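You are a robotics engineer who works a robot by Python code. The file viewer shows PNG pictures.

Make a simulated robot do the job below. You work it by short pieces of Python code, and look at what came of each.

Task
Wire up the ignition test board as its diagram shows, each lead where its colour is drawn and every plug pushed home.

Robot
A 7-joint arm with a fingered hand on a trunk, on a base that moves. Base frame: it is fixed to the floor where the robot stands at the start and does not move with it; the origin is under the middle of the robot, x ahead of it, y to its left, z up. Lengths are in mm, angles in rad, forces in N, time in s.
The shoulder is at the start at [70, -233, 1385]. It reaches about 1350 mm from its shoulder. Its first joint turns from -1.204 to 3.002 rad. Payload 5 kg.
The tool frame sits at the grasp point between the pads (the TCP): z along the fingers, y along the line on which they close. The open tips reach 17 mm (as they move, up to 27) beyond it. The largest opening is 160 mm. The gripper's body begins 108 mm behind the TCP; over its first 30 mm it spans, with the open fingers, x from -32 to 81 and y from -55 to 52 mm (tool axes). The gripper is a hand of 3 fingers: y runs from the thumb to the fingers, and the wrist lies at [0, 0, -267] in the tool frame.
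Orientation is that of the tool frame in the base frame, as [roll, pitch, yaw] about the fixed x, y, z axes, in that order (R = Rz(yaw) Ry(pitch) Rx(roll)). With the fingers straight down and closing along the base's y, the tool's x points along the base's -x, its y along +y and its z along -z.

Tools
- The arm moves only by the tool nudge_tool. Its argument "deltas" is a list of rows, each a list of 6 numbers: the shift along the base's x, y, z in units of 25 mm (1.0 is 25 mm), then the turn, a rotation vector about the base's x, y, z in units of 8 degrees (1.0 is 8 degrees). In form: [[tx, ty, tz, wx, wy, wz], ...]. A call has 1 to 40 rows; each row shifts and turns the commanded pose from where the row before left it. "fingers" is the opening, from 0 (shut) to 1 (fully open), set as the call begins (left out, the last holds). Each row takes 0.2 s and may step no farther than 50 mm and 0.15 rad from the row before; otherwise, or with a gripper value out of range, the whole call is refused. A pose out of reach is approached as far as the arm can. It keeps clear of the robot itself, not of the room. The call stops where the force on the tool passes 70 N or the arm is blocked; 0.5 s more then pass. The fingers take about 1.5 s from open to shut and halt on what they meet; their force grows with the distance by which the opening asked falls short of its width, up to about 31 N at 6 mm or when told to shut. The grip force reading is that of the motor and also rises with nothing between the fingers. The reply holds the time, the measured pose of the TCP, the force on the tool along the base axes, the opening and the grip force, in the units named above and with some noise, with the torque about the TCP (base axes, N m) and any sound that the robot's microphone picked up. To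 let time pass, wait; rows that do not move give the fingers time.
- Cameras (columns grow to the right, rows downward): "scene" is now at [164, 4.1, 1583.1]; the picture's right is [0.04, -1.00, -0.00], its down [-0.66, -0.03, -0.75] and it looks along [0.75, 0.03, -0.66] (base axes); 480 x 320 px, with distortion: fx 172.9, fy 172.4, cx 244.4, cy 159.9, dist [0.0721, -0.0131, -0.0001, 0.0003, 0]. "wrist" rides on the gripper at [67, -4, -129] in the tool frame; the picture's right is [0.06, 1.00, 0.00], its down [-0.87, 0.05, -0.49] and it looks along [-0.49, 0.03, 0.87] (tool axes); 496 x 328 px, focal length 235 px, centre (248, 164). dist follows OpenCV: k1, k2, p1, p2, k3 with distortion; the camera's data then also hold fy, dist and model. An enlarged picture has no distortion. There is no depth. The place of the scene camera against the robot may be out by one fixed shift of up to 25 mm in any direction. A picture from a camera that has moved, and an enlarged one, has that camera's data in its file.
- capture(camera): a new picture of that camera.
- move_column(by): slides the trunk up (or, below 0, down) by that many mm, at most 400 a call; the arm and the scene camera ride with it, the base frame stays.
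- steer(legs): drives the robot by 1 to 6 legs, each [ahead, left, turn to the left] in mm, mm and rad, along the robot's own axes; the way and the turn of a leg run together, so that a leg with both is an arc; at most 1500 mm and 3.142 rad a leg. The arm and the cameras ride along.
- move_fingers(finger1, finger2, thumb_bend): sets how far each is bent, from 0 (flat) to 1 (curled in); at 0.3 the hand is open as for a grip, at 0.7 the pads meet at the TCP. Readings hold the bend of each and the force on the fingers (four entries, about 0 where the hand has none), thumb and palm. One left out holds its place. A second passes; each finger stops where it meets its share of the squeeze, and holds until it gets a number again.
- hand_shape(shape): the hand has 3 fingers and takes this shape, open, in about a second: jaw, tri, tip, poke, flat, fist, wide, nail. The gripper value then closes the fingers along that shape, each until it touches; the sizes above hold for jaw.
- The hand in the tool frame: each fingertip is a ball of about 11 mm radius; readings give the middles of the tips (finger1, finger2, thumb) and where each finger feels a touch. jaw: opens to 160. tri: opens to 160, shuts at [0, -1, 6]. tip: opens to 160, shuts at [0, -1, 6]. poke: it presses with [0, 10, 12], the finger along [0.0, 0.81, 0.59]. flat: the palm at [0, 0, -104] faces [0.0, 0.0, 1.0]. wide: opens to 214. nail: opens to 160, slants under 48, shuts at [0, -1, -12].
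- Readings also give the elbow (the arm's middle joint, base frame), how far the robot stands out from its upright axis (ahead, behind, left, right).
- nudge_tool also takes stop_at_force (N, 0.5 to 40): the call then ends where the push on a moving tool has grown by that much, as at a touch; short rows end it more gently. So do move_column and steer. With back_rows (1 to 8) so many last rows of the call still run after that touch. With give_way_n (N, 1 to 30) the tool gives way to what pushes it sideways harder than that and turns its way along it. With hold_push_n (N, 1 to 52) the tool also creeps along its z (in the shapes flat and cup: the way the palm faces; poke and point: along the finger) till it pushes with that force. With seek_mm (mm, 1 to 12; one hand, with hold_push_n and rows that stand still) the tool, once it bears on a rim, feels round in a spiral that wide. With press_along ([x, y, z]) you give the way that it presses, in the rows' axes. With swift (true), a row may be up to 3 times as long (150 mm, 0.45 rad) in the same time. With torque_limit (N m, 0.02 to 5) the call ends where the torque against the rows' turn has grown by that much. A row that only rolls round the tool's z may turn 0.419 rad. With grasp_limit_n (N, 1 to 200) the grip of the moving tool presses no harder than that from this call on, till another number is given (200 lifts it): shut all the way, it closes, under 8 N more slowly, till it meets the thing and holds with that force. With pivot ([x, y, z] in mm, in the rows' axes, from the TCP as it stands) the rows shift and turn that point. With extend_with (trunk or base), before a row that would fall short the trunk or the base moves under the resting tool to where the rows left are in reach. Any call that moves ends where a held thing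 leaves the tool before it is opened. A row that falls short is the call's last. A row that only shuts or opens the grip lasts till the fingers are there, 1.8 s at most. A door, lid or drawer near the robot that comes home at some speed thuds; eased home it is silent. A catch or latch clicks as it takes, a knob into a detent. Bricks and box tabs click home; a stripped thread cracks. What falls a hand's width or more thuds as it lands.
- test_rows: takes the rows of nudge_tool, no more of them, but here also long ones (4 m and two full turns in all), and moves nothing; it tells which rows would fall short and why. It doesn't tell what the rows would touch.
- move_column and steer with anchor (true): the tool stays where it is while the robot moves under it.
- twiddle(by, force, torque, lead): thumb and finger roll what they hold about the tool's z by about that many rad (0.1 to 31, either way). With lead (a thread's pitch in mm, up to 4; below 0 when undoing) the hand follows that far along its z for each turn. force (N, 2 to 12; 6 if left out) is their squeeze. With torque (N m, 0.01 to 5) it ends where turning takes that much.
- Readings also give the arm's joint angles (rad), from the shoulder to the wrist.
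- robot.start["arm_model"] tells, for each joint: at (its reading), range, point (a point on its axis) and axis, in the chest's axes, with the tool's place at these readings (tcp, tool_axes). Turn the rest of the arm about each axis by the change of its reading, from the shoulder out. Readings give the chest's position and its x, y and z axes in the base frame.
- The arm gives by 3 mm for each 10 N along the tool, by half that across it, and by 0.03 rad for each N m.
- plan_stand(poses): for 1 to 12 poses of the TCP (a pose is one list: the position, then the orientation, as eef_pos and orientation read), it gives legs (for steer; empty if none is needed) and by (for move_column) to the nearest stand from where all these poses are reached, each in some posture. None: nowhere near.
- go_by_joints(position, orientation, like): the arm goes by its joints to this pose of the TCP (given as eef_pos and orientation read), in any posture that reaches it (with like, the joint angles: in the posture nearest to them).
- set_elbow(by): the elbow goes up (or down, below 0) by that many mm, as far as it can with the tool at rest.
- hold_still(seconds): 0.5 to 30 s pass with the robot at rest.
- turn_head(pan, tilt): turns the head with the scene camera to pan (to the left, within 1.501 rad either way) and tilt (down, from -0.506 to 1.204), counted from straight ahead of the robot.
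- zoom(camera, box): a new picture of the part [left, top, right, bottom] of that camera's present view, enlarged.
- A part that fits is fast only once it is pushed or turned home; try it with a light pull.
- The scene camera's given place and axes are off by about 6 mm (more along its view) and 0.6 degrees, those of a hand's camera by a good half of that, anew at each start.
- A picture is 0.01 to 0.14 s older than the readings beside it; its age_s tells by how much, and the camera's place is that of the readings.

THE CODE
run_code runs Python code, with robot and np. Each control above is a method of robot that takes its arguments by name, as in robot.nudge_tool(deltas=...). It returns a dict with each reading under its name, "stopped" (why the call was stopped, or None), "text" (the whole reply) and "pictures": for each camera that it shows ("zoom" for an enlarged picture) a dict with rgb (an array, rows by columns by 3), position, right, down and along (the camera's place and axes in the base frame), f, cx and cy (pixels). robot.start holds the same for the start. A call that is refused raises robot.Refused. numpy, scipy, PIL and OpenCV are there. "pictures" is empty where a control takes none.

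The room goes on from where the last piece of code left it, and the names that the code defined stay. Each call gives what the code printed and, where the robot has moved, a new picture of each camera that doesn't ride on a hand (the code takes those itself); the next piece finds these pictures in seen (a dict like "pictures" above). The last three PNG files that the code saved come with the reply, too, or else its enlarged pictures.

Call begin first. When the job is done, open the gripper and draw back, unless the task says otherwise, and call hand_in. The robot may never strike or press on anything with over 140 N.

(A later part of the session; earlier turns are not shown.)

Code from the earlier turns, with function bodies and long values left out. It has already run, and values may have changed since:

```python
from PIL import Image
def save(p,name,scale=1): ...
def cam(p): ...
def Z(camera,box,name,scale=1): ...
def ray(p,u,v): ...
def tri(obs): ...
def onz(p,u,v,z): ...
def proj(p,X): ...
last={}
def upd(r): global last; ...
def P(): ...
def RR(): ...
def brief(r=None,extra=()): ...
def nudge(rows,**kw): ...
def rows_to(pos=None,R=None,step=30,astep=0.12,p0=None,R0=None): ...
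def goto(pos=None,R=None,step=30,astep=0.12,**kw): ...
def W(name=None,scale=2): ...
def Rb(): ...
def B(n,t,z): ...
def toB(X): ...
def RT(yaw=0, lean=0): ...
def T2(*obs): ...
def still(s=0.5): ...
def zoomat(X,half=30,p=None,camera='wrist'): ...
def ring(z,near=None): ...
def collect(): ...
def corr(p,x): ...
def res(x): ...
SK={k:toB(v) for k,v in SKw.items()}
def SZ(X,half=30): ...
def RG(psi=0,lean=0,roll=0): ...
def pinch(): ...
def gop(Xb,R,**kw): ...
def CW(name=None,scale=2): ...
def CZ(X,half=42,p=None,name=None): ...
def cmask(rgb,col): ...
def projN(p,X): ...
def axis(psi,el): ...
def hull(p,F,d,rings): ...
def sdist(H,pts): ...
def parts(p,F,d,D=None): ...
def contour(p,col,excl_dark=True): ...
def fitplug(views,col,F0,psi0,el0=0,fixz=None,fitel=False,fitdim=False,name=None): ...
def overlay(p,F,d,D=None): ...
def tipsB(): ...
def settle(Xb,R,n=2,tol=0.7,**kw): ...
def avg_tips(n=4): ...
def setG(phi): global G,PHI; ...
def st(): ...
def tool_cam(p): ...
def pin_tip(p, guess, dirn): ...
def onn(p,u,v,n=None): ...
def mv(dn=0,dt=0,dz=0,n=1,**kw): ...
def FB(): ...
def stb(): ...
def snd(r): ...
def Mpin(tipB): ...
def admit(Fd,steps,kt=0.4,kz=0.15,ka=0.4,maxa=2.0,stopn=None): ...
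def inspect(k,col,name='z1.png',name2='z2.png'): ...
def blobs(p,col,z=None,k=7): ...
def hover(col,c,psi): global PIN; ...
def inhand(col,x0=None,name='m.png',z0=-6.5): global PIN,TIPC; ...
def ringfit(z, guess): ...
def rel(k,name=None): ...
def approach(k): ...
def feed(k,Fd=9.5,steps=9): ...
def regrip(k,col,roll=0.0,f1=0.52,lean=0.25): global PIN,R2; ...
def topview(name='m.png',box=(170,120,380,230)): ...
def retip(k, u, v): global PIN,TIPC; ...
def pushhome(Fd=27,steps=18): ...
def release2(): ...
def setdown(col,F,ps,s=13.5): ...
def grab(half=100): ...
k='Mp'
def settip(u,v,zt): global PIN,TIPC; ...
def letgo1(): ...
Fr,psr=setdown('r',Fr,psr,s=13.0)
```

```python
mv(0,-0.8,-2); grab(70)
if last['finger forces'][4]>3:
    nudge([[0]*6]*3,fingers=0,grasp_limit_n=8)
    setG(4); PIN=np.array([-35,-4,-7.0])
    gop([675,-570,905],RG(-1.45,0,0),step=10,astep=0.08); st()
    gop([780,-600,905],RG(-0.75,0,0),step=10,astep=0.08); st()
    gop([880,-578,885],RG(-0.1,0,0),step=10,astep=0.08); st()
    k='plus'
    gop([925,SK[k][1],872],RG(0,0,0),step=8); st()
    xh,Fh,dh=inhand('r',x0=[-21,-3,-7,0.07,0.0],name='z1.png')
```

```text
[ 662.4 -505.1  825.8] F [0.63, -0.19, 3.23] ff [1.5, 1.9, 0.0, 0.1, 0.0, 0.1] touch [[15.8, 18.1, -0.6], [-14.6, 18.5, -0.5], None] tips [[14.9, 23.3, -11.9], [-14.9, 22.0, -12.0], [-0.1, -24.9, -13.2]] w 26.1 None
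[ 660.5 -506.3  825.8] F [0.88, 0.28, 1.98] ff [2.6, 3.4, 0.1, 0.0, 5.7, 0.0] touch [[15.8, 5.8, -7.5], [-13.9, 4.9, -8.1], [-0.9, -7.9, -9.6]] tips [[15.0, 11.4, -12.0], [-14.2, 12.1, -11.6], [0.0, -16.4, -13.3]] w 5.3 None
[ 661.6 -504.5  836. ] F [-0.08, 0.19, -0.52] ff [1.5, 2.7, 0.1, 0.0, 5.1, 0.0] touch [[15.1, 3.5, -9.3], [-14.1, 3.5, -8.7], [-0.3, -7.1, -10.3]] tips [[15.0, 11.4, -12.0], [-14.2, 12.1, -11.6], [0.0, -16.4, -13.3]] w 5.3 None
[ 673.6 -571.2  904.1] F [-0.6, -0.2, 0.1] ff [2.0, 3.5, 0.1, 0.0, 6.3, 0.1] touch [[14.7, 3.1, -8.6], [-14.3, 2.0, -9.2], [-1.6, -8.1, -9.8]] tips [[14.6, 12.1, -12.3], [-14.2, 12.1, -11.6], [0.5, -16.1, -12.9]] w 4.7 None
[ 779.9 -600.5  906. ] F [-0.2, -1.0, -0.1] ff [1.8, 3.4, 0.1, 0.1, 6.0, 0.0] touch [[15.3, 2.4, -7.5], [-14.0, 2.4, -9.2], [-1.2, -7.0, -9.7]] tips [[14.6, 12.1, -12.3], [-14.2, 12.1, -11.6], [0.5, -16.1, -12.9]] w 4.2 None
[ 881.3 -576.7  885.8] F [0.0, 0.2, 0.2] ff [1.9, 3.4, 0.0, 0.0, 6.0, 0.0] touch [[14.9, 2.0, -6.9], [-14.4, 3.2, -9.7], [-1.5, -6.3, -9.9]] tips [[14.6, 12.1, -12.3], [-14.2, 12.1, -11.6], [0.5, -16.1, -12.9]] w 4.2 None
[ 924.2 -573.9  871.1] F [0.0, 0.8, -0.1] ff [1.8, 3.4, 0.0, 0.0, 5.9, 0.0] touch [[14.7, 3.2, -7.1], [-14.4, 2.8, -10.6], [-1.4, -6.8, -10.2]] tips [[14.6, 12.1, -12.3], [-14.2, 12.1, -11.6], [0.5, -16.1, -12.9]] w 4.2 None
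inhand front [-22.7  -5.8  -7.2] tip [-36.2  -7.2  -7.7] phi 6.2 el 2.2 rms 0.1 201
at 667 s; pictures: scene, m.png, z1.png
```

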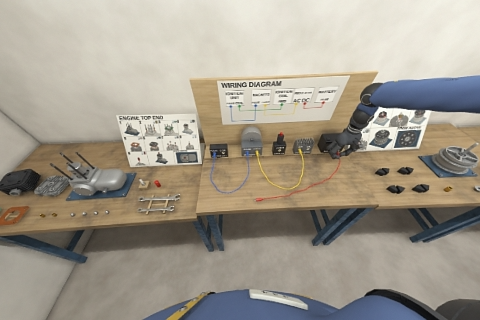

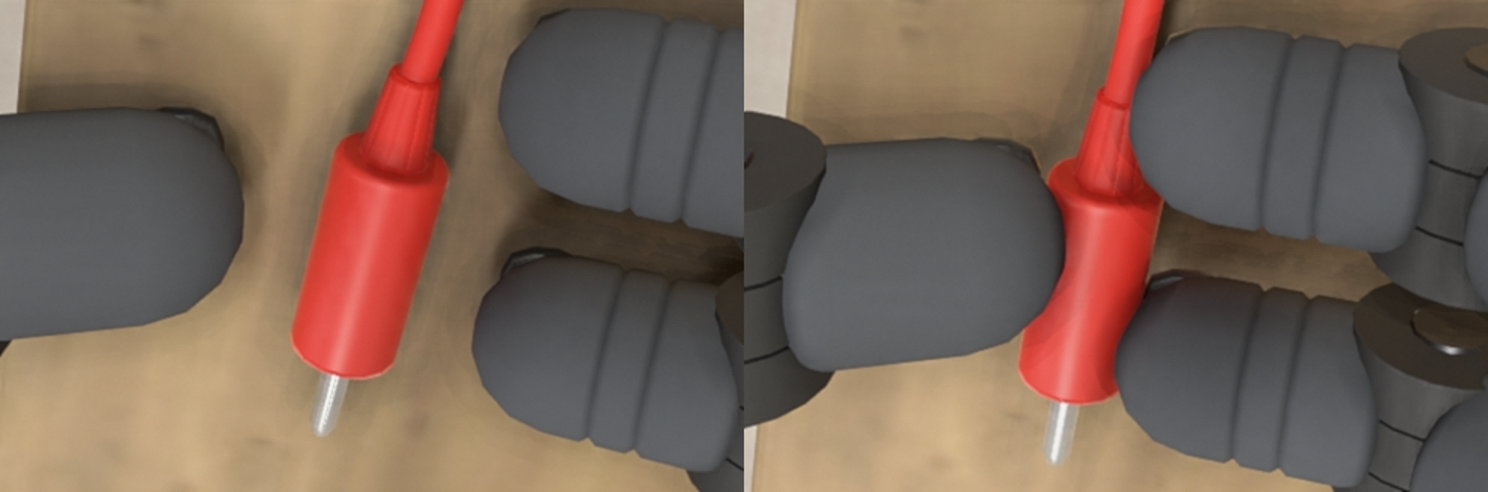

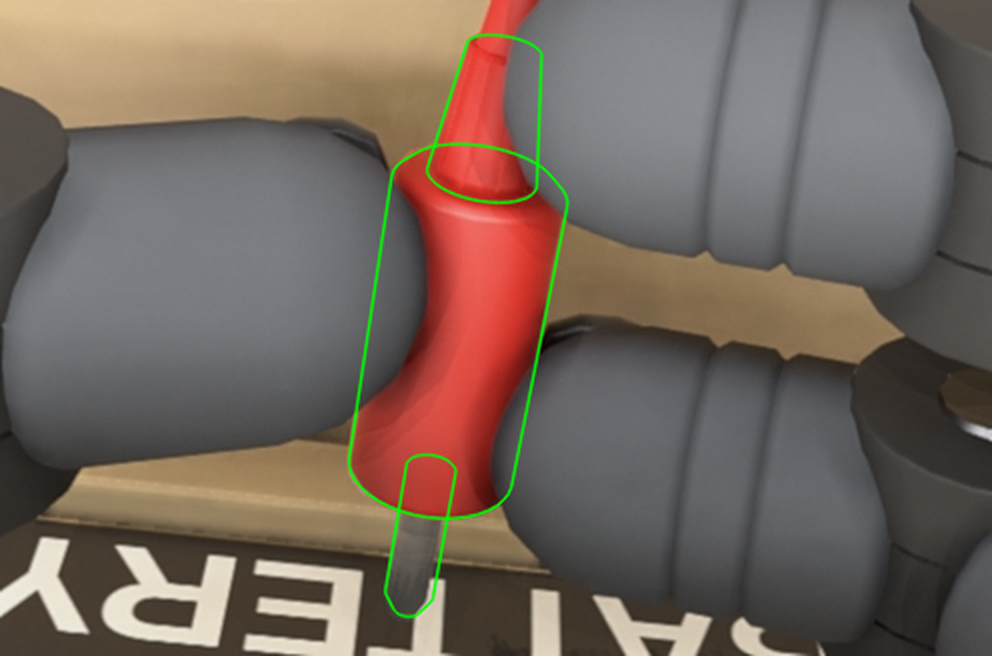

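```python
settip(408/2,608/2,-10.8)
gop([933,SK[k][1],871.5],RG(0,0,0),step=5,astep=0.05)
d=approach(k); st()
```

```text
[-34.1  -7.1 -10.8]
hole [ 951.4 -573.6  871.5] score 67 tip [ 934.1 -571.5  872.6] d [17.3 -2.1 -1.1] F [-0.1 -0.4 -0.3]
hole [ 951.4 -574.1  870.4] score 58 tip [ 942.9 -575.3  871.8] d [ 8.5  1.2 -1.3] F [-0.2  0.2 -0.3]
hole [ 951.4 -573.7  871.1] score 60 tip [ 948.7 -573.2  869.8] d [ 2.7 -0.5  1.3] F [-0.4  0.4  0. ]
pin [ 952.5 -572.9  868.7] F [0.  0.5 0.3] ff [2.1, 4.1, 0.1, 0.0, 6.4, 0.1] w 4.2 stopped in row 5: the force on the tool changed by as much as was asked; the commanded pose now lies on the row's line, as far along as the tool got []
hole [ 951.4 -573.8  870.2] score 59 tip [ 950.8 -573.4  868.6] d [ 0.6 -0.4  1.6] F [-0.5  0.2  0.6]
[ 952.3 -573.   868.6] F [-0.51, 0.14, 0.6] ff [2.3, 4.1, 0.1, 0.1, 6.3, 0.0] touch [[14.4, 3.4, -3.2], [-14.0, 2.9, -10.1], [-2.3, -7.7, -8.4]] tips [[14.6, 12.1, -12.3], [-14.2, 12.1, -11.6], [-0.5, -16.6, -13.4]] w 4.2 None
at 674 s; pictures: scene, m.png
```

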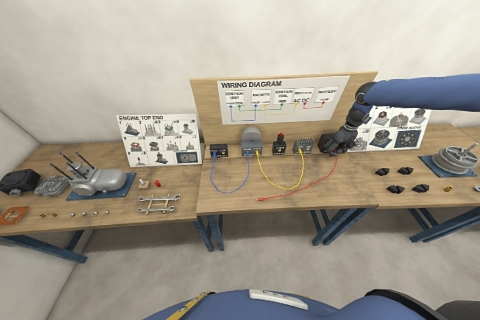

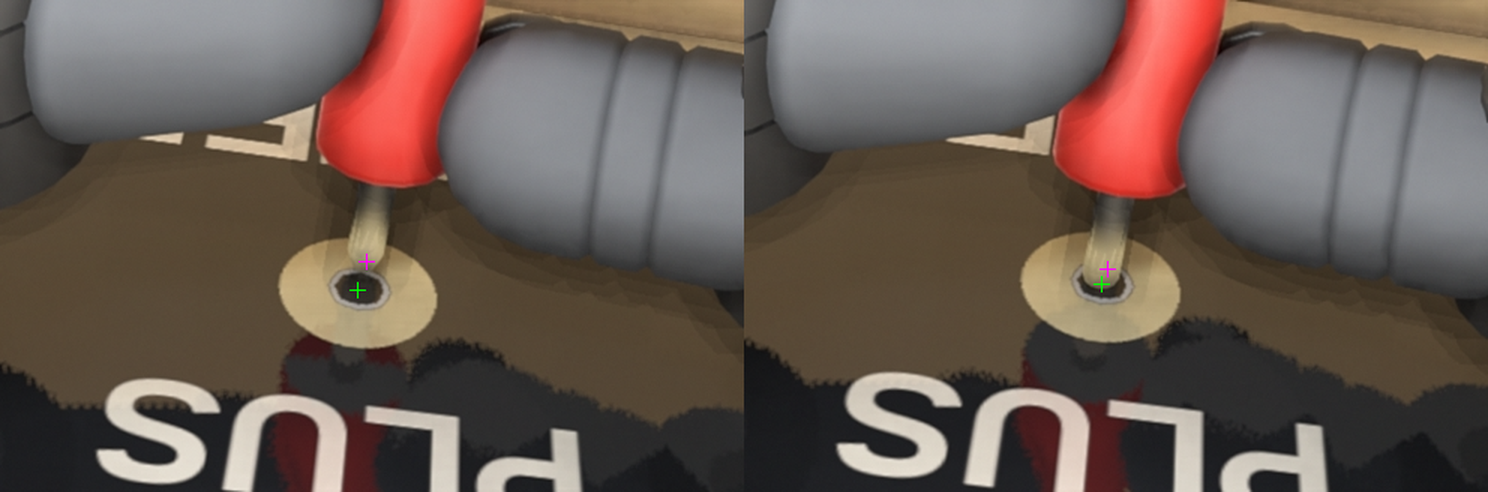

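```python
mv(1.5,0,2,n=2); d,im=rel(k); st()
mv(2,0,1.5,n=2,stop_at_force=4); d,im2=rel(k); st()
Image.fromarray(np.hstack([im,im2])).resize((1488,492),Image.LANCZOS).save('m.png')
```

```text
hole [ 951.4 -573.5  871.8] score 54 tip [ 950.4 -573.   872.9] d [ 1.  -0.5 -1.1] F [-0.1  0.  -0.5]
[ 951.5 -573.8  870.2] F [-0.07, 0.03, -0.48] ff [2.0, 3.4, 0.0, 0.0, 5.7, 0.0] touch [[13.6, 3.7, -4.1], [-13.8, 2.1, -10.0], [-1.8, -6.3, -8.7]] tips [[14.6, 12.1, -12.3], [-14.2, 12.1, -11.6], [-0.5, -16.6, -13.4]] w 4.1 None
hole [ 951.4 -574.7  871. ] score 60 tip [ 952.9 -574.3  873.6] d [-1.5 -0.3 -2.6] F [-2.2 -0.4 -0.7]
[ 953.2 -573.   872.8] F [-2.07, -0.84, -0.74] ff [1.9, 2.6, 0.0, 0.1, 5.7, 0.0] touch [[14.7, 2.5, -3.9], [-14.7, 3.0, -7.7], [-2.5, -7.4, -5.3]] tips [[14.6, 12.1, -12.3], [-14.1, 11.1, -12.1], [-0.5, -16.6, -13.4]] w 4.1 None
at 676 s; pictures: scene, m.png
```

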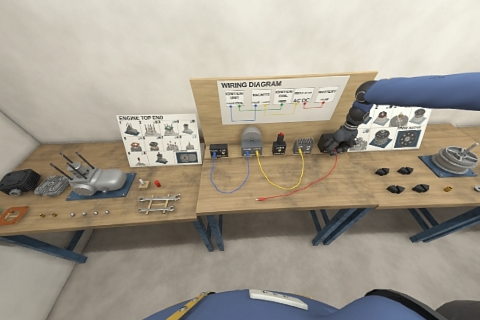

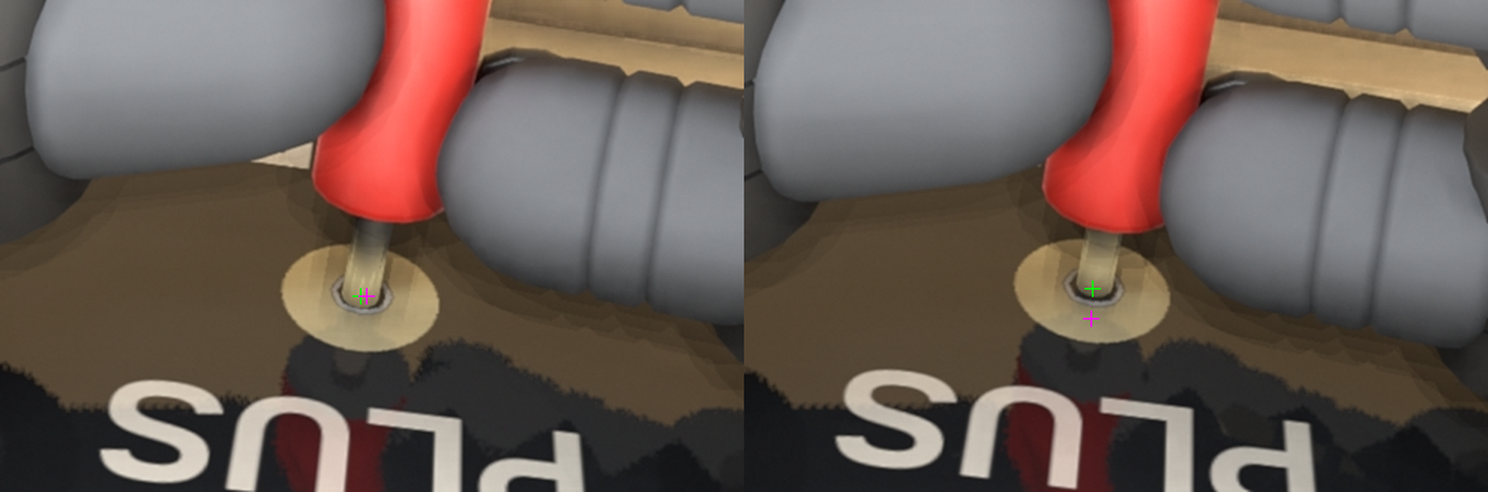

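```python
feed(k)
```

```text
0 [ 954.8 -573.9  872.8] [-5.3 -0.2  1.2] [3.5, 6.4] 10.2 [[14.4, 2.9, -2.1], [-15.2, 3.0, -8.2], [-3.6, -7.0, -6.0]]
1 [ 955.2 -574.   872.9] [-7.1  0.3  0.7] [3.3, 6.2] 10.3 [[14.8, 3.1, -2.2], [-14.6, 2.6, -7.4], [-3.4, -6.4, -6.3]]
2 [ 956.3 -573.7  872.7] [-9.8 -0.6  1.2] [4.2, 5.5] 12.3 [[15.1, 3.3, -2.3], [-14.7, 3.0, -7.9], [-2.5, -6.6, -6.2]]
3 [ 956.4 -573.7  872.7] [-10.3  -1.2   1.2] [4.2, 5.6] 12.4 [[15.3, 4.0, -1.7], [-14.7, 3.6, -7.6], [-3.6, -7.9, -5.9]]
4 [ 955.8 -572.6  873.4] [-8.2 -0.2  1.4] [3.9, 6.1] 11.3 [[14.0, 3.6, -1.4], [-15.0, 3.1, -7.8], [-3.4, -7.5, -5.6]]
5 [ 957.8 -574.6  873. ] [-8.5  0.9  0.7] [3.7, 7.0] 11.0 [[12.5, 3.3, -3.1], [-14.6, 3.5, -7.3], [-3.3, -6.9, -5.2]]
6 [ 957.8 -574.5  873.1] [-8.  -0.2  0.9] [3.8, 6.4] 11.5 [[12.7, 3.0, -3.2], [-15.3, 3.2, -7.3], [-3.1, -7.0, -5.0]]
7 [ 957.8 -574.   873.7] [-8.5 -0.4  1.4] [4.3, 5.8] 11.8 [[14.2, 3.2, -1.5], [-15.5, 2.8, -8.3], [-3.5, -7.4, -5.1]]
8 [ 957.9 -574.1  873.7] [-8.  -0.7  1.3] [4.4, 5.6] 11.9 [[13.5, 3.5, -2.5], [-14.4, 3.0, -7.8], [-2.8, -7.1, -5.2]]
at 685 s; pictures: scene, z1.png
```

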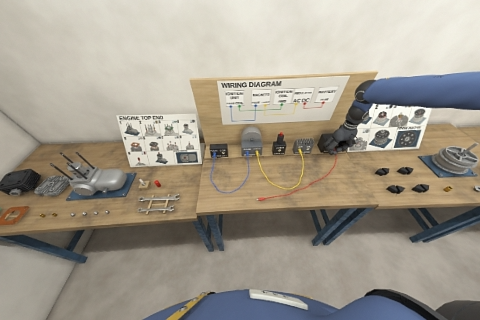

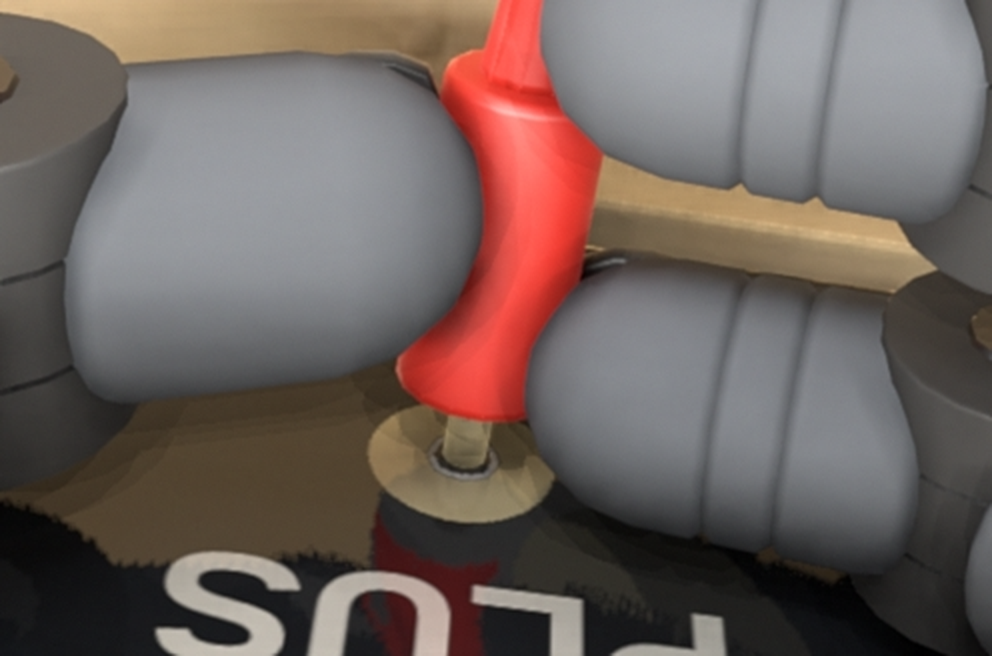

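```python
mv(0,0,2,n=2); still(); st()
feed(k,Fd=11,steps=6)
```

```text
[ 958.4 -573.6  875.4] F [-6.41, -2.52, -0.88] ff [4.7, 4.5, 0.1, 0.0, 12.2, 0.1] touch [[12.8, 2.5, -3.2], [-14.3, 3.5, -6.7], [-3.7, -7.3, -4.6]] tips [[15.3, 9.3, -10.5], [-15.1, 10.3, -11.0], [0.4, -14.7, -11.9]] w 1.3 None
0 [ 961.  -574.2  875.8] [-7.5 -0.7 -0.7] [5.1, 5.0] 10.8 [[12.4, 3.0, -2.1], [-13.3, 3.4, -5.9], [-4.1, -6.4, -4.8]]
1 [ 961.7 -574.6  875.9] [-8.3 -0.5 -0.5] [5.1, 6.3] 11.2 [[11.4, 3.2, -2.8], [-15.2, 3.6, -6.4], [-4.2, -6.5, -3.8]]
2 [ 961.9 -574.8  875.5] [-10.8  -0.6   0.7] [5.4, 7.9] 11.4 [[11.9, 2.8, -2.7], [-15.3, 4.9, -5.8], [-3.4, -6.8, -4.1]]
3 [ 963.2 -574.5  875.8] [-12.6   0.6  -0.3] [6.3, 10.2] 11.4 [[13.4, 2.7, -3.8], [-15.7, 5.5, -7.3], [-4.5, -6.9, -4.4]]
at 691 s; pictures: scene, z1.png
```

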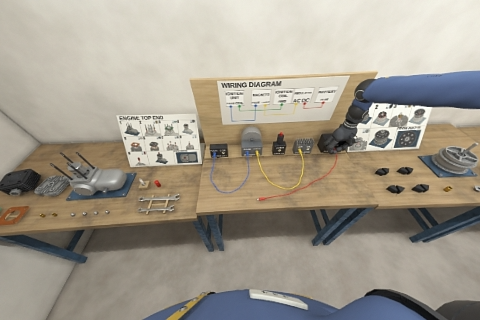

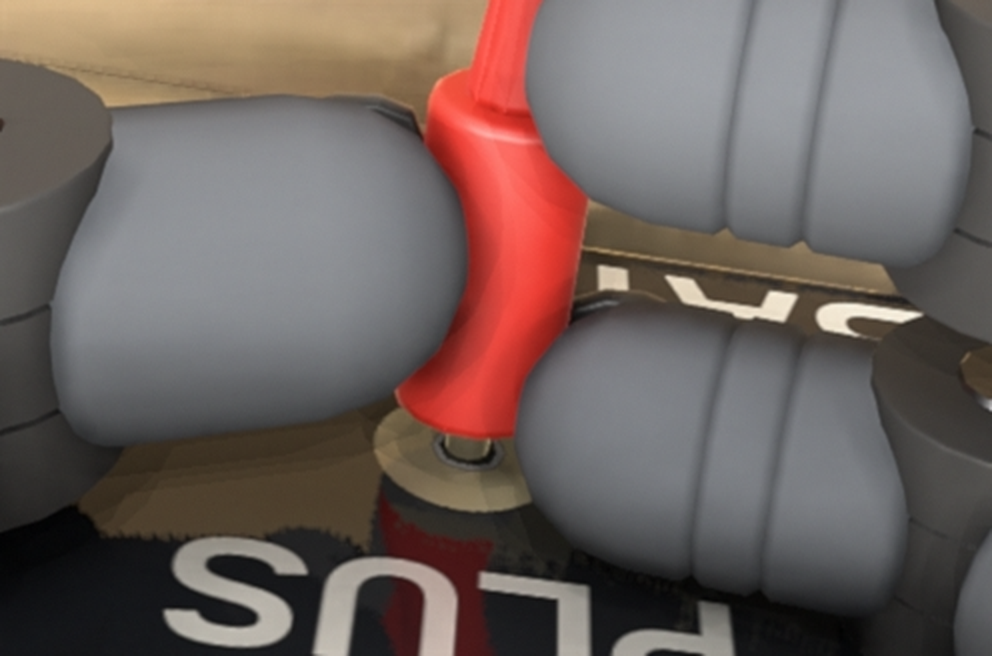

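```python
letgo1(); regrip(k,'r')
if min(last['finger forces'][4],last['finger forces'][1])>3 and np.linalg.norm(FB())<4:
    pushhome(); release2(); z=inspect(k,'r')
```

```text
pin [ 960.9 -575.5  876.1] F [ 0.5 -0.2 -0.1] ff [0.0, 0.0, 0.0, 0.1, 0.0, 0.0] w 22.5 None []
pin [ 938.9 -576.2  931.4] F [-0.4 -0.2  1. ] ff [0.1, 0.0, 0.0, 0.1, 0.1, 0.0] w 22.5 None []
front [ 945.9 -572.6  871. ] psi 1.0 el 0.0 rms 0.19 [336] 
[ 913.8 -572.5  868.8] F [-0.1, -0.49, 0.17] ff [0.0, 0.0, 0.1, 0.0, 0.0, 0.1] touch None tips [[15.1, 46.4, 6.1], [-14.6, 22.1, 5.6], [0.1, -23.6, 5.2]] w 57.5 None
[ 914.3 -572.9  868.8] F [-3.37, -0.58, -0.06] ff [0.0, 5.7, 0.0, 0.0, 5.8, 0.0] touch [None, [-15.7, 5.9, 3.0], [-9.3, -4.2, 1.8]] tips [[15.1, 46.4, 6.1], [-15.4, 13.1, 3.8], [-0.3, -7.5, 0.9]] w 41.1 None
[-3.4  0.1 -0.1]
0 [ 913.7 -572.1  869.3] [-5.6  0.5  0.1] 6.6 6.3 [[-16.5, 5.9, 3.3], [-8.4, -4.1, 1.6]] [] 
1 [ 915.9 -572.6  868.3] [-9.  -0.3 -0.3] 7.2 8.7 [[-15.6, 6.6, 2.2], [-9.1, -3.0, 0.7]] [] 
2 [ 916.4 -571.3  868.8] [-11.4  -0.4  -0.1] 8.0 9.3 [[-15.9, 6.9, 3.6], [-8.9, -3.2, 1.0]] [] 
3 [ 918.3 -572.4  868.3] [-9.2 -0.4 -0. ] 7.0 8.2 [[-16.3, 7.2, 2.5], [-9.4, -3.6, 0.8]] [] 
4 [ 921.1 -572.7  869.1] [-10.7  -0.4  -0.3] 7.9 9.3 [[-15.9, 7.2, 3.5], [-8.7, -2.7, 0.3]] [] 
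5 [ 922.  -572.9  868.8] [-13.4  -0.7   0.1] 8.4 10.7 [[-15.6, 7.9, 3.0], [-9.1, -2.9, 0.6]] [] 
6 [ 922.5 -572.9  868.4] [-16.6  -1.8  -0.2] 8.6 12.8 [[-15.4, 7.4, 2.9], [-7.4, -2.1, 0.3]] [] 
7 [ 924.  -576.1  866.9] [-19.9  -1.9  -0. ] 9.1 15.8 [[-14.8, 9.1, 2.2], [-7.9, -1.6, 1.1]] [] 
8 [ 924.9 -575.7  866.8] [-23.1  -3.    0.2] 9.2 19.0 [[-14.6, 10.7, 0.5], [-8.5, 0.0, -0.1]] [] 
9 [ 924.6 -576.6  865.5] [-25.3  -4.   -0.1] 9.6 21.0 [[-13.6, 12.0, 0.9], [-8.3, 1.4, -2.0]] [] 
pin [ 920.6 -574.6  868. ] F [-2.3  1.8 -0.6] ff [0.1, 5.5, 0.1, 0.0, 3.7, 0.0] w 40.2 None []
pin [ 921.4 -574.4  869.4] F [-0.3  0.4 -0.1] ff [0.0, 0.0, 0.0, 0.0, 0.0, 0.0] w 55.0 None []
pin [ 910.4 -572.3  899.2] F [0.5 0.2 0.5] ff [0.1, 0.0, 0.0, 0.0, 0.0, 0.0] w 55.0 None []
front [ 949.8 -572.4  871. ] psi 0.1 el 0.0 rms 0.14 [510] 
gap 1.6
at 724 s; pictures: scene, m.png, z1.png, z2.png
```

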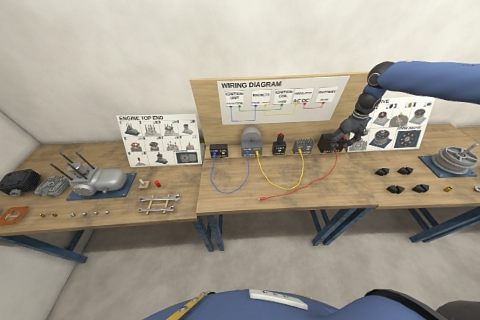

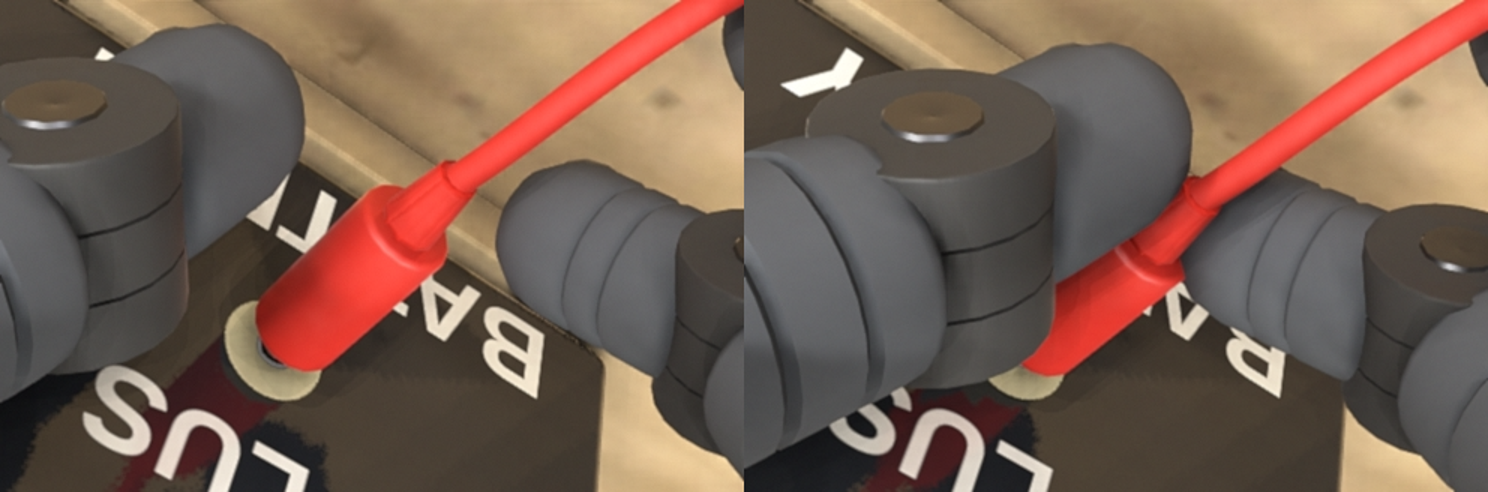

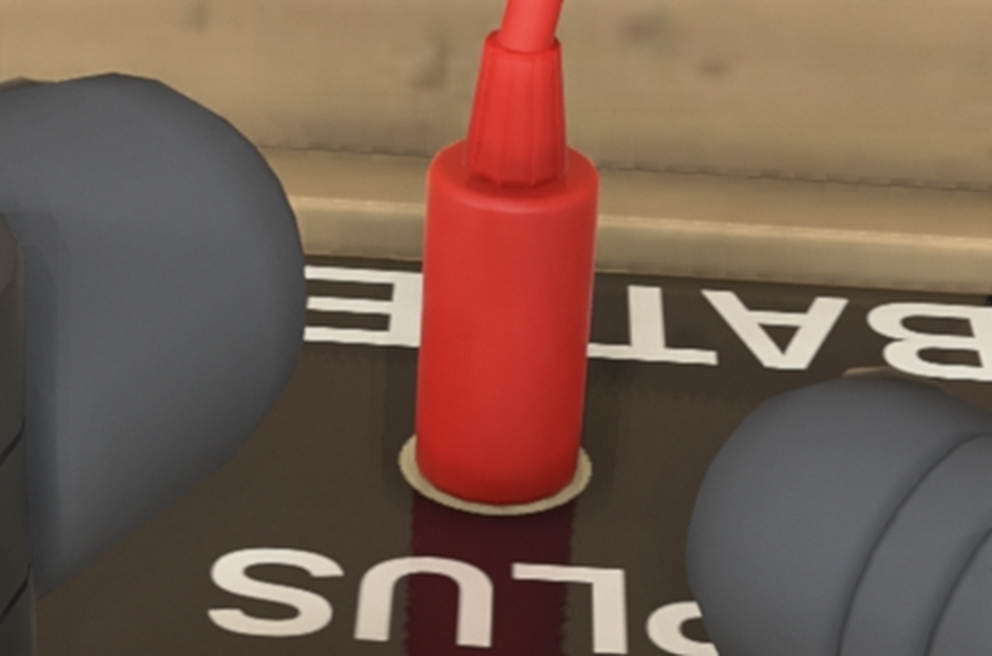

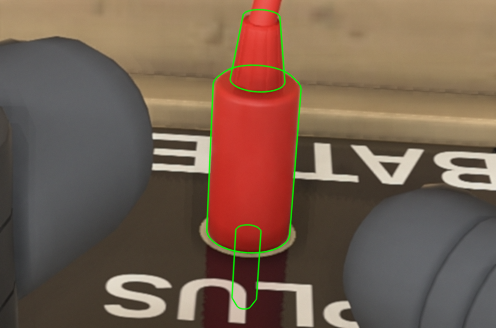

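```python
goto(B(840,-570,1020),RT(0,0))
upd(robot.hand_shape(shape='nail')); nudge([[0]*6]*3,fingers=26/160,grasp_limit_n=6)
topview()
zs=robot.zoom(camera='scene',box=[220,160,310,220])['pictures']['zoom']; bl=blobs(zs,'r',k=9); print(bl)
c=bl[0][0]+[0,-5,0]
goto(B(740,-300,1020),RT(0.6,0))
Fr,psr=hover('r',c,1.57)
```

```text
[(array([ 673.2, -123.2,  826.8]), 443)]
front [ 670.2 -117.3  826.8] psi 95.5 el 0.0 rms 0.11 [412] 
front [ 670.2 -117.3  826.8] psi 95.5 el 0.0 rms 0.11 [412]
at 736 s; pictures: scene, m.png, z1.png
```

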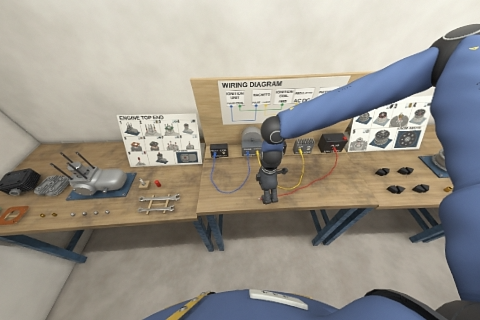

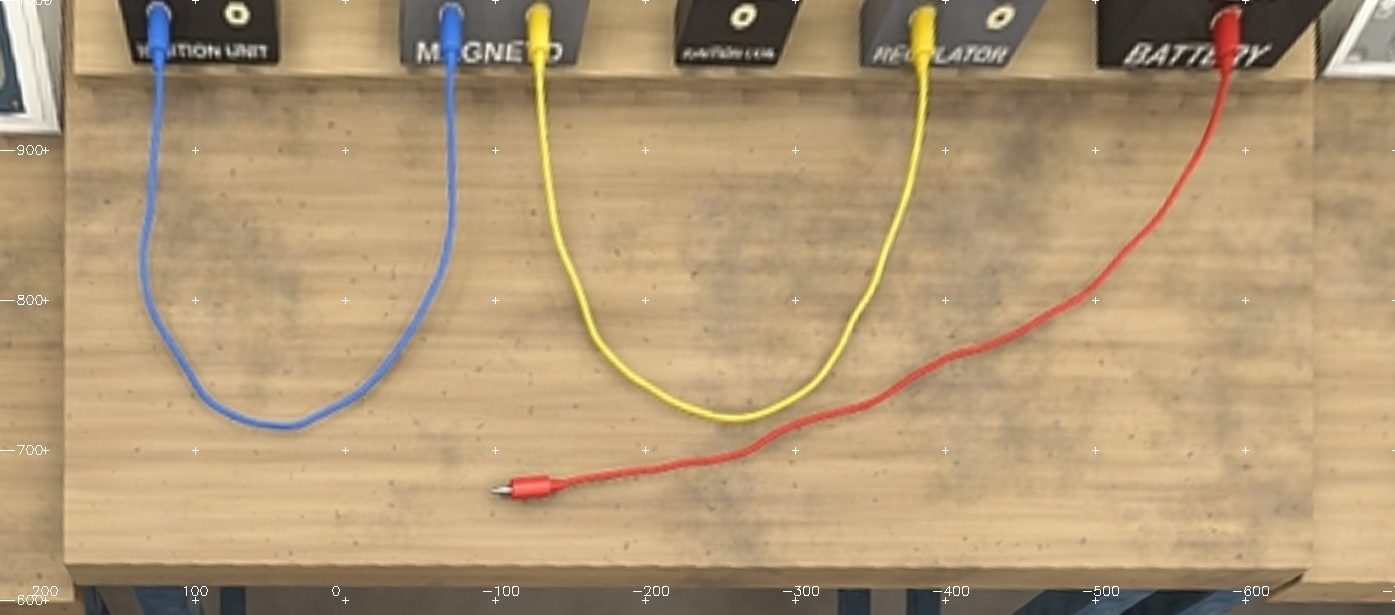

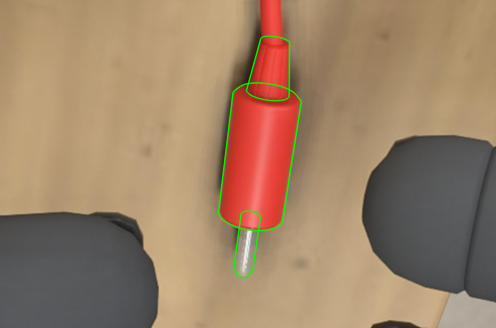

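```python
Fr,psr=setdown('r',Fr,psr,s=12.8)
mv(0,0,-2); grab(70)
if last['finger forces'][4]>3:
    nudge([[0]*6]*3,fingers=0,grasp_limit_n=8)
    setG(5); PIN=np.array([-35,-5,-7.0])
    p0=toB(pinch())
    gop([p0[0]+10,p0[1]-25,885],RG(1.5,0,0),step=10,astep=0.08); st()
    gop([755,-300,895],RG(0.8,0,0),step=12,astep=0.08); st()
    gop([835,-425,890],RG(0.1,0,0.25),step=12,astep=0.08); st()
    k='DC'
    gop([922,SK[k][1],873],RG(0,0,0.45),step=8); st()
    xh,Fh,dh=inhand('r',x0=[-21,-3,-7,0.07,0.0],name='z1.png')
```

```text
front [ 670.8 -115.1  826.8] psi 95.4 el 0.0 rms 0.14 [411] 
[ 673.6 -127.1  830.4] F [0.19, 0.16, -0.06] ff [0.1, 0.0, 0.0, 0.0, 0.1, 0.0] touch None tips [[15.3, 24.0, -12.4], [-15.4, 23.9, -11.7], [0.1, -25.2, -12.7]] w 27.1 None
target [ 672.  -127.8  826.8]
[ 673.1 -127.6  826.2] F [-0.11, -0.86, 3.93] ff [1.4, 1.5, 0.1, 0.1, 0.9, 0.0] touch [[15.0, 17.6, -1.3], [-14.4, 17.9, -0.9], [-0.3, -24.9, -1.2]] tips [[15.3, 24.0, -12.4], [-15.4, 23.9, -11.7], [-0.1, -24.5, -12.7]] w 26.1 None
[ 673.  -127.4  825.8] F [-0.23, 0.08, 2.38] ff [3.0, 3.9, 0.1, 0.0, 5.4, 0.0] touch [[15.2, 6.2, -7.1], [-14.1, 6.3, -7.5], [-0.6, -6.7, -10.3]] tips [[14.5, 12.1, -11.8], [-15.3, 11.7, -12.4], [-0.2, -16.2, -13.2]] w 5.7 None
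[ 672.1 -126.8  837.1] F [0.02, -0.02, -0.35] ff [2.0, 2.7, 0.1, 0.1, 4.9, 0.1] touch [[15.1, 3.1, -8.8], [-14.0, 3.3, -9.0], [-1.2, -7.0, -10.1]] tips [[14.5, 12.1, -11.8], [-15.3, 11.7, -12.4], [-0.2, -16.2, -13.2]] w 5.5 None
[ 678.7 -124.   884.9] F [0.6, -0.1, -0.3] ff [2.4, 3.6, 0.0, 0.1, 6.8, 0.1] touch [[15.2, 2.8, -8.6], [-14.6, 4.2, -9.2], [-1.4, -7.2, -9.6]] tips [[14.5, 12.1, -11.8], [-15.3, 11.7, -12.4], [-0.2, -16.2, -13.2]] w 4.8 None
[ 756.9 -302.5  895.2] F [-0.1, -1.3, 0.0] ff [2.4, 3.8, 0.0, 0.1, 6.7, 0.0] touch [[15.6, 2.6, -9.3], [-14.6, 3.5, -8.8], [-1.8, -6.7, -9.6]] tips [[14.5, 12.1, -11.8], [-15.3, 11.7, -12.4], [-0.2, -16.2, -13.2]] w 4.8 None
[ 833.4 -423.6  888.7] F [-0.3, 0.3, -0.3] ff [2.4, 3.5, 0.0, 0.0, 6.5, 0.0] touch [[15.0, 2.7, -8.4], [-13.6, 4.3, -8.4], [-0.9, -7.3, -10.1]] tips [[14.5, 12.1, -11.8], [-15.3, 11.7, -12.4], [-0.2, -16.2, -13.2]] w 4.8 None
[ 923.5 -428.2  873.3] F [-0.6, 0.6, -1.0] ff [2.2, 3.6, 0.1, 0.0, 6.4, 0.1] touch [[15.0, 1.9, -7.8], [-14.0, 3.6, -9.0], [-0.9, -7.0, -9.9]] tips [[14.5, 12.1, -11.8], [-15.3, 11.7, -12.4], [-0.2, -16.2, -13.2]] w 4.8 None
inhand front [-20.5  -5.3  -6.8] tip [-33.9  -6.7  -7.1] phi 5.9 el 1.2 rms 0.12 224
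at 760 s; pictures: scene, z2.png, m.png, z1.png
```

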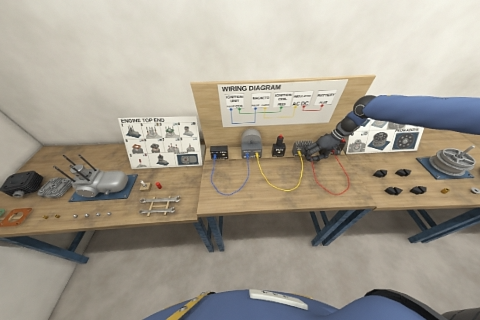

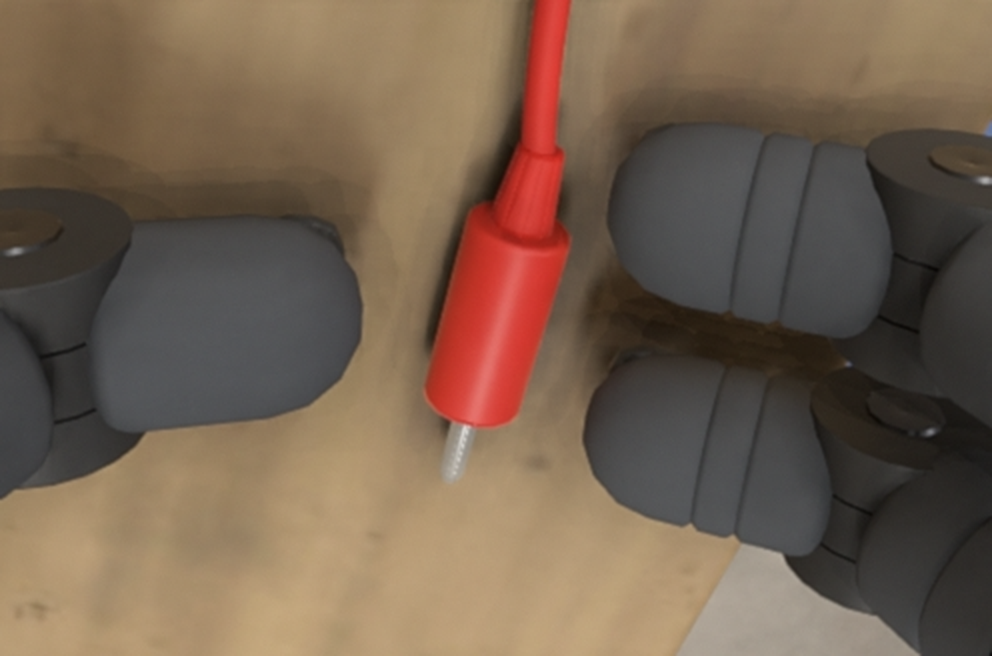

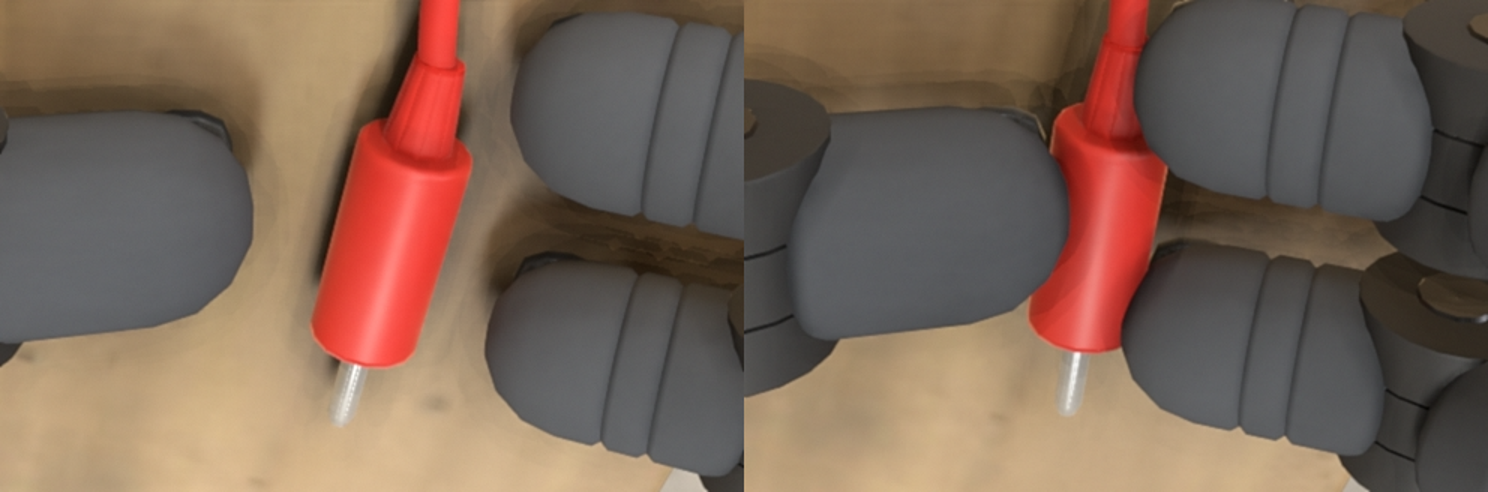

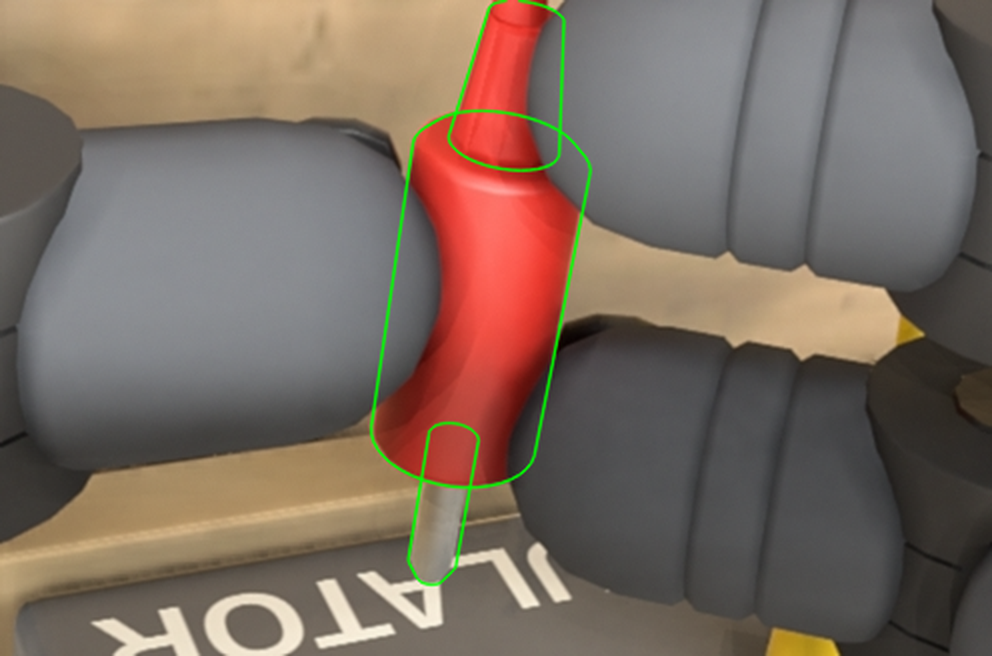

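```python
settip(432/2,576/2,-9.3)
gop([933,SK[k][1],872.3],RG(0,0,0.45),step=5,astep=0.05)
d=approach(k); st()
```

```text
[-32.7  -6.5  -9.3]
hole [ 951.4 -428.3  870.6] score 68 tip [ 931. -427.  873.] d [20.4 -1.3 -2.4] F [ 0.3 -0.2 -0. ]
hole [ 951.4 -429.2  871.3] score 70 tip [ 945.7 -428.9  869.1] d [ 5.7 -0.3  2.2] F [-0.1 -0.1  0.1]
hole [ 951.4 -427.5  870.4] score 61 tip [ 946.2 -428.4  872.5] d [ 5.2  1.  -2. ] F [ 0.2 -0.  -0.3]
hole [ 951.4 -430.   870. ] score 64 tip [ 947.1 -429.5  869.1] d [ 4.3 -0.4  1. ] F [-0.2  0.1  0. ]
pin [ 954.4 -428.3  869.1] F [-2.  -0.9  0.4] ff [2.6, 3.7, 0.0, 0.0, 6.0, 0.0] w 4.3 None []
hole [ 951.4 -429.3  870.6] score 64 tip [ 953.6 -428.4  869.7] d [-2.2 -0.8  0.9] F [-1.5  0.5  0.1]
[ 954.4 -428.3  869.1] F [-1.56, 0.22, 0.11] ff [2.6, 3.6, 0.1, 0.1, 5.9, 0.0] touch [[16.3, 3.4, -4.9], [-14.5, 2.5, -9.9], [-0.7, -7.6, -8.6]] tips [[15.2, 11.0, -12.0], [-14.3, 12.1, -11.8], [-0.2, -16.2, -13.2]] w 4.3 None
at 768 s; pictures: scene, m.png
```

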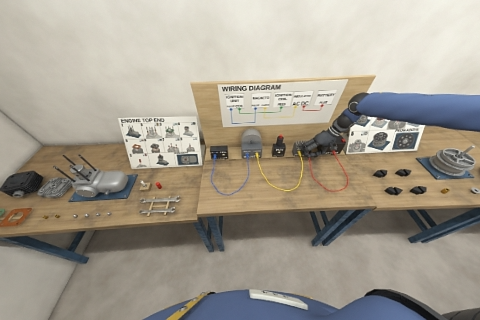

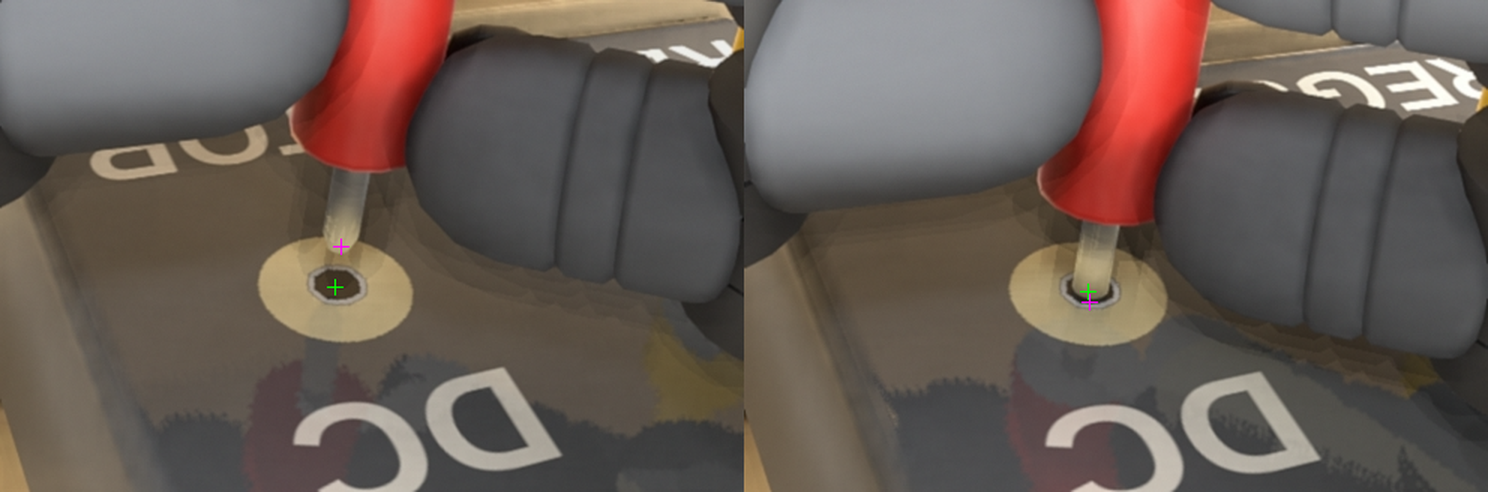

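```python
mv(1.5,-1.0,2.2,n=2); still(); st()
mv(1.0,-0.7,1.5,n=2); still(); st()
feed(k,Fd=10,steps=8)
```

```text
[ 957.4 -430.4  871.9] F [-4.02, -0.27, -0.11] ff [2.9, 3.4, 0.1, 0.0, 5.4, 0.0] touch [[10.9, 2.9, -5.4], [-14.8, 3.3, -8.5], [-2.0, -7.3, -7.5]] tips [[15.2, 11.0, -12.0], [-14.3, 12.1, -11.8], [0.6, -15.7, -13.1]] w 3.9 None
[ 958.1 -430.6  872.5] F [-4.03, -0.71, -1.08] ff [3.4, 2.9, 0.0, 0.0, 6.4, 0.1] touch [[10.6, 3.3, -4.8], [-15.3, 3.2, -8.2], [-3.2, -6.8, -5.8]] tips [[15.2, 11.0, -12.0], [-15.0, 10.4, -11.7], [0.4, -16.0, -13.4]] w 3.5 None
0 [ 958.6 -430.   871.1] [-2.8 -0.1 -1.3] [5.0, 4.3] 8.8 [[10.3, 3.0, -3.4], [-13.8, 3.9, -6.3], [-3.6, -7.2, -4.5]]
1 [ 960.6 -431.   871.3] [-5.1 -0.4 -0.2] [5.3, 5.3] 8.8 [[10.7, 2.6, -3.3], [-14.4, 5.1, -6.9], [-4.3, -7.4, -4.8]]
2 [ 960.7 -430.7  872.5] [-10.    1.3   2.1] [8.7, 6.6] 7.9 [[10.2, 3.4, -4.6], [-16.3, 4.8, -7.3], [-3.7, -7.1, -5.1]]
3 [ 960.8 -430.5  872.5] [-11.    0.6   1.4] [8.8, 6.8] 8.5 [[10.4, 2.7, -3.2], [-15.7, 4.9, -8.2], [-4.0, -6.7, -5.4]]
4 [ 960.9 -430.5  871. ] [-13.2  -0.1   0.2] [9.8, 8.3] 9.5 [[9.2, 4.1, -4.0], [-17.9, 5.9, -9.2], [-3.9, -6.7, -5.5]]
at 775 s; pictures: scene, z1.png
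```

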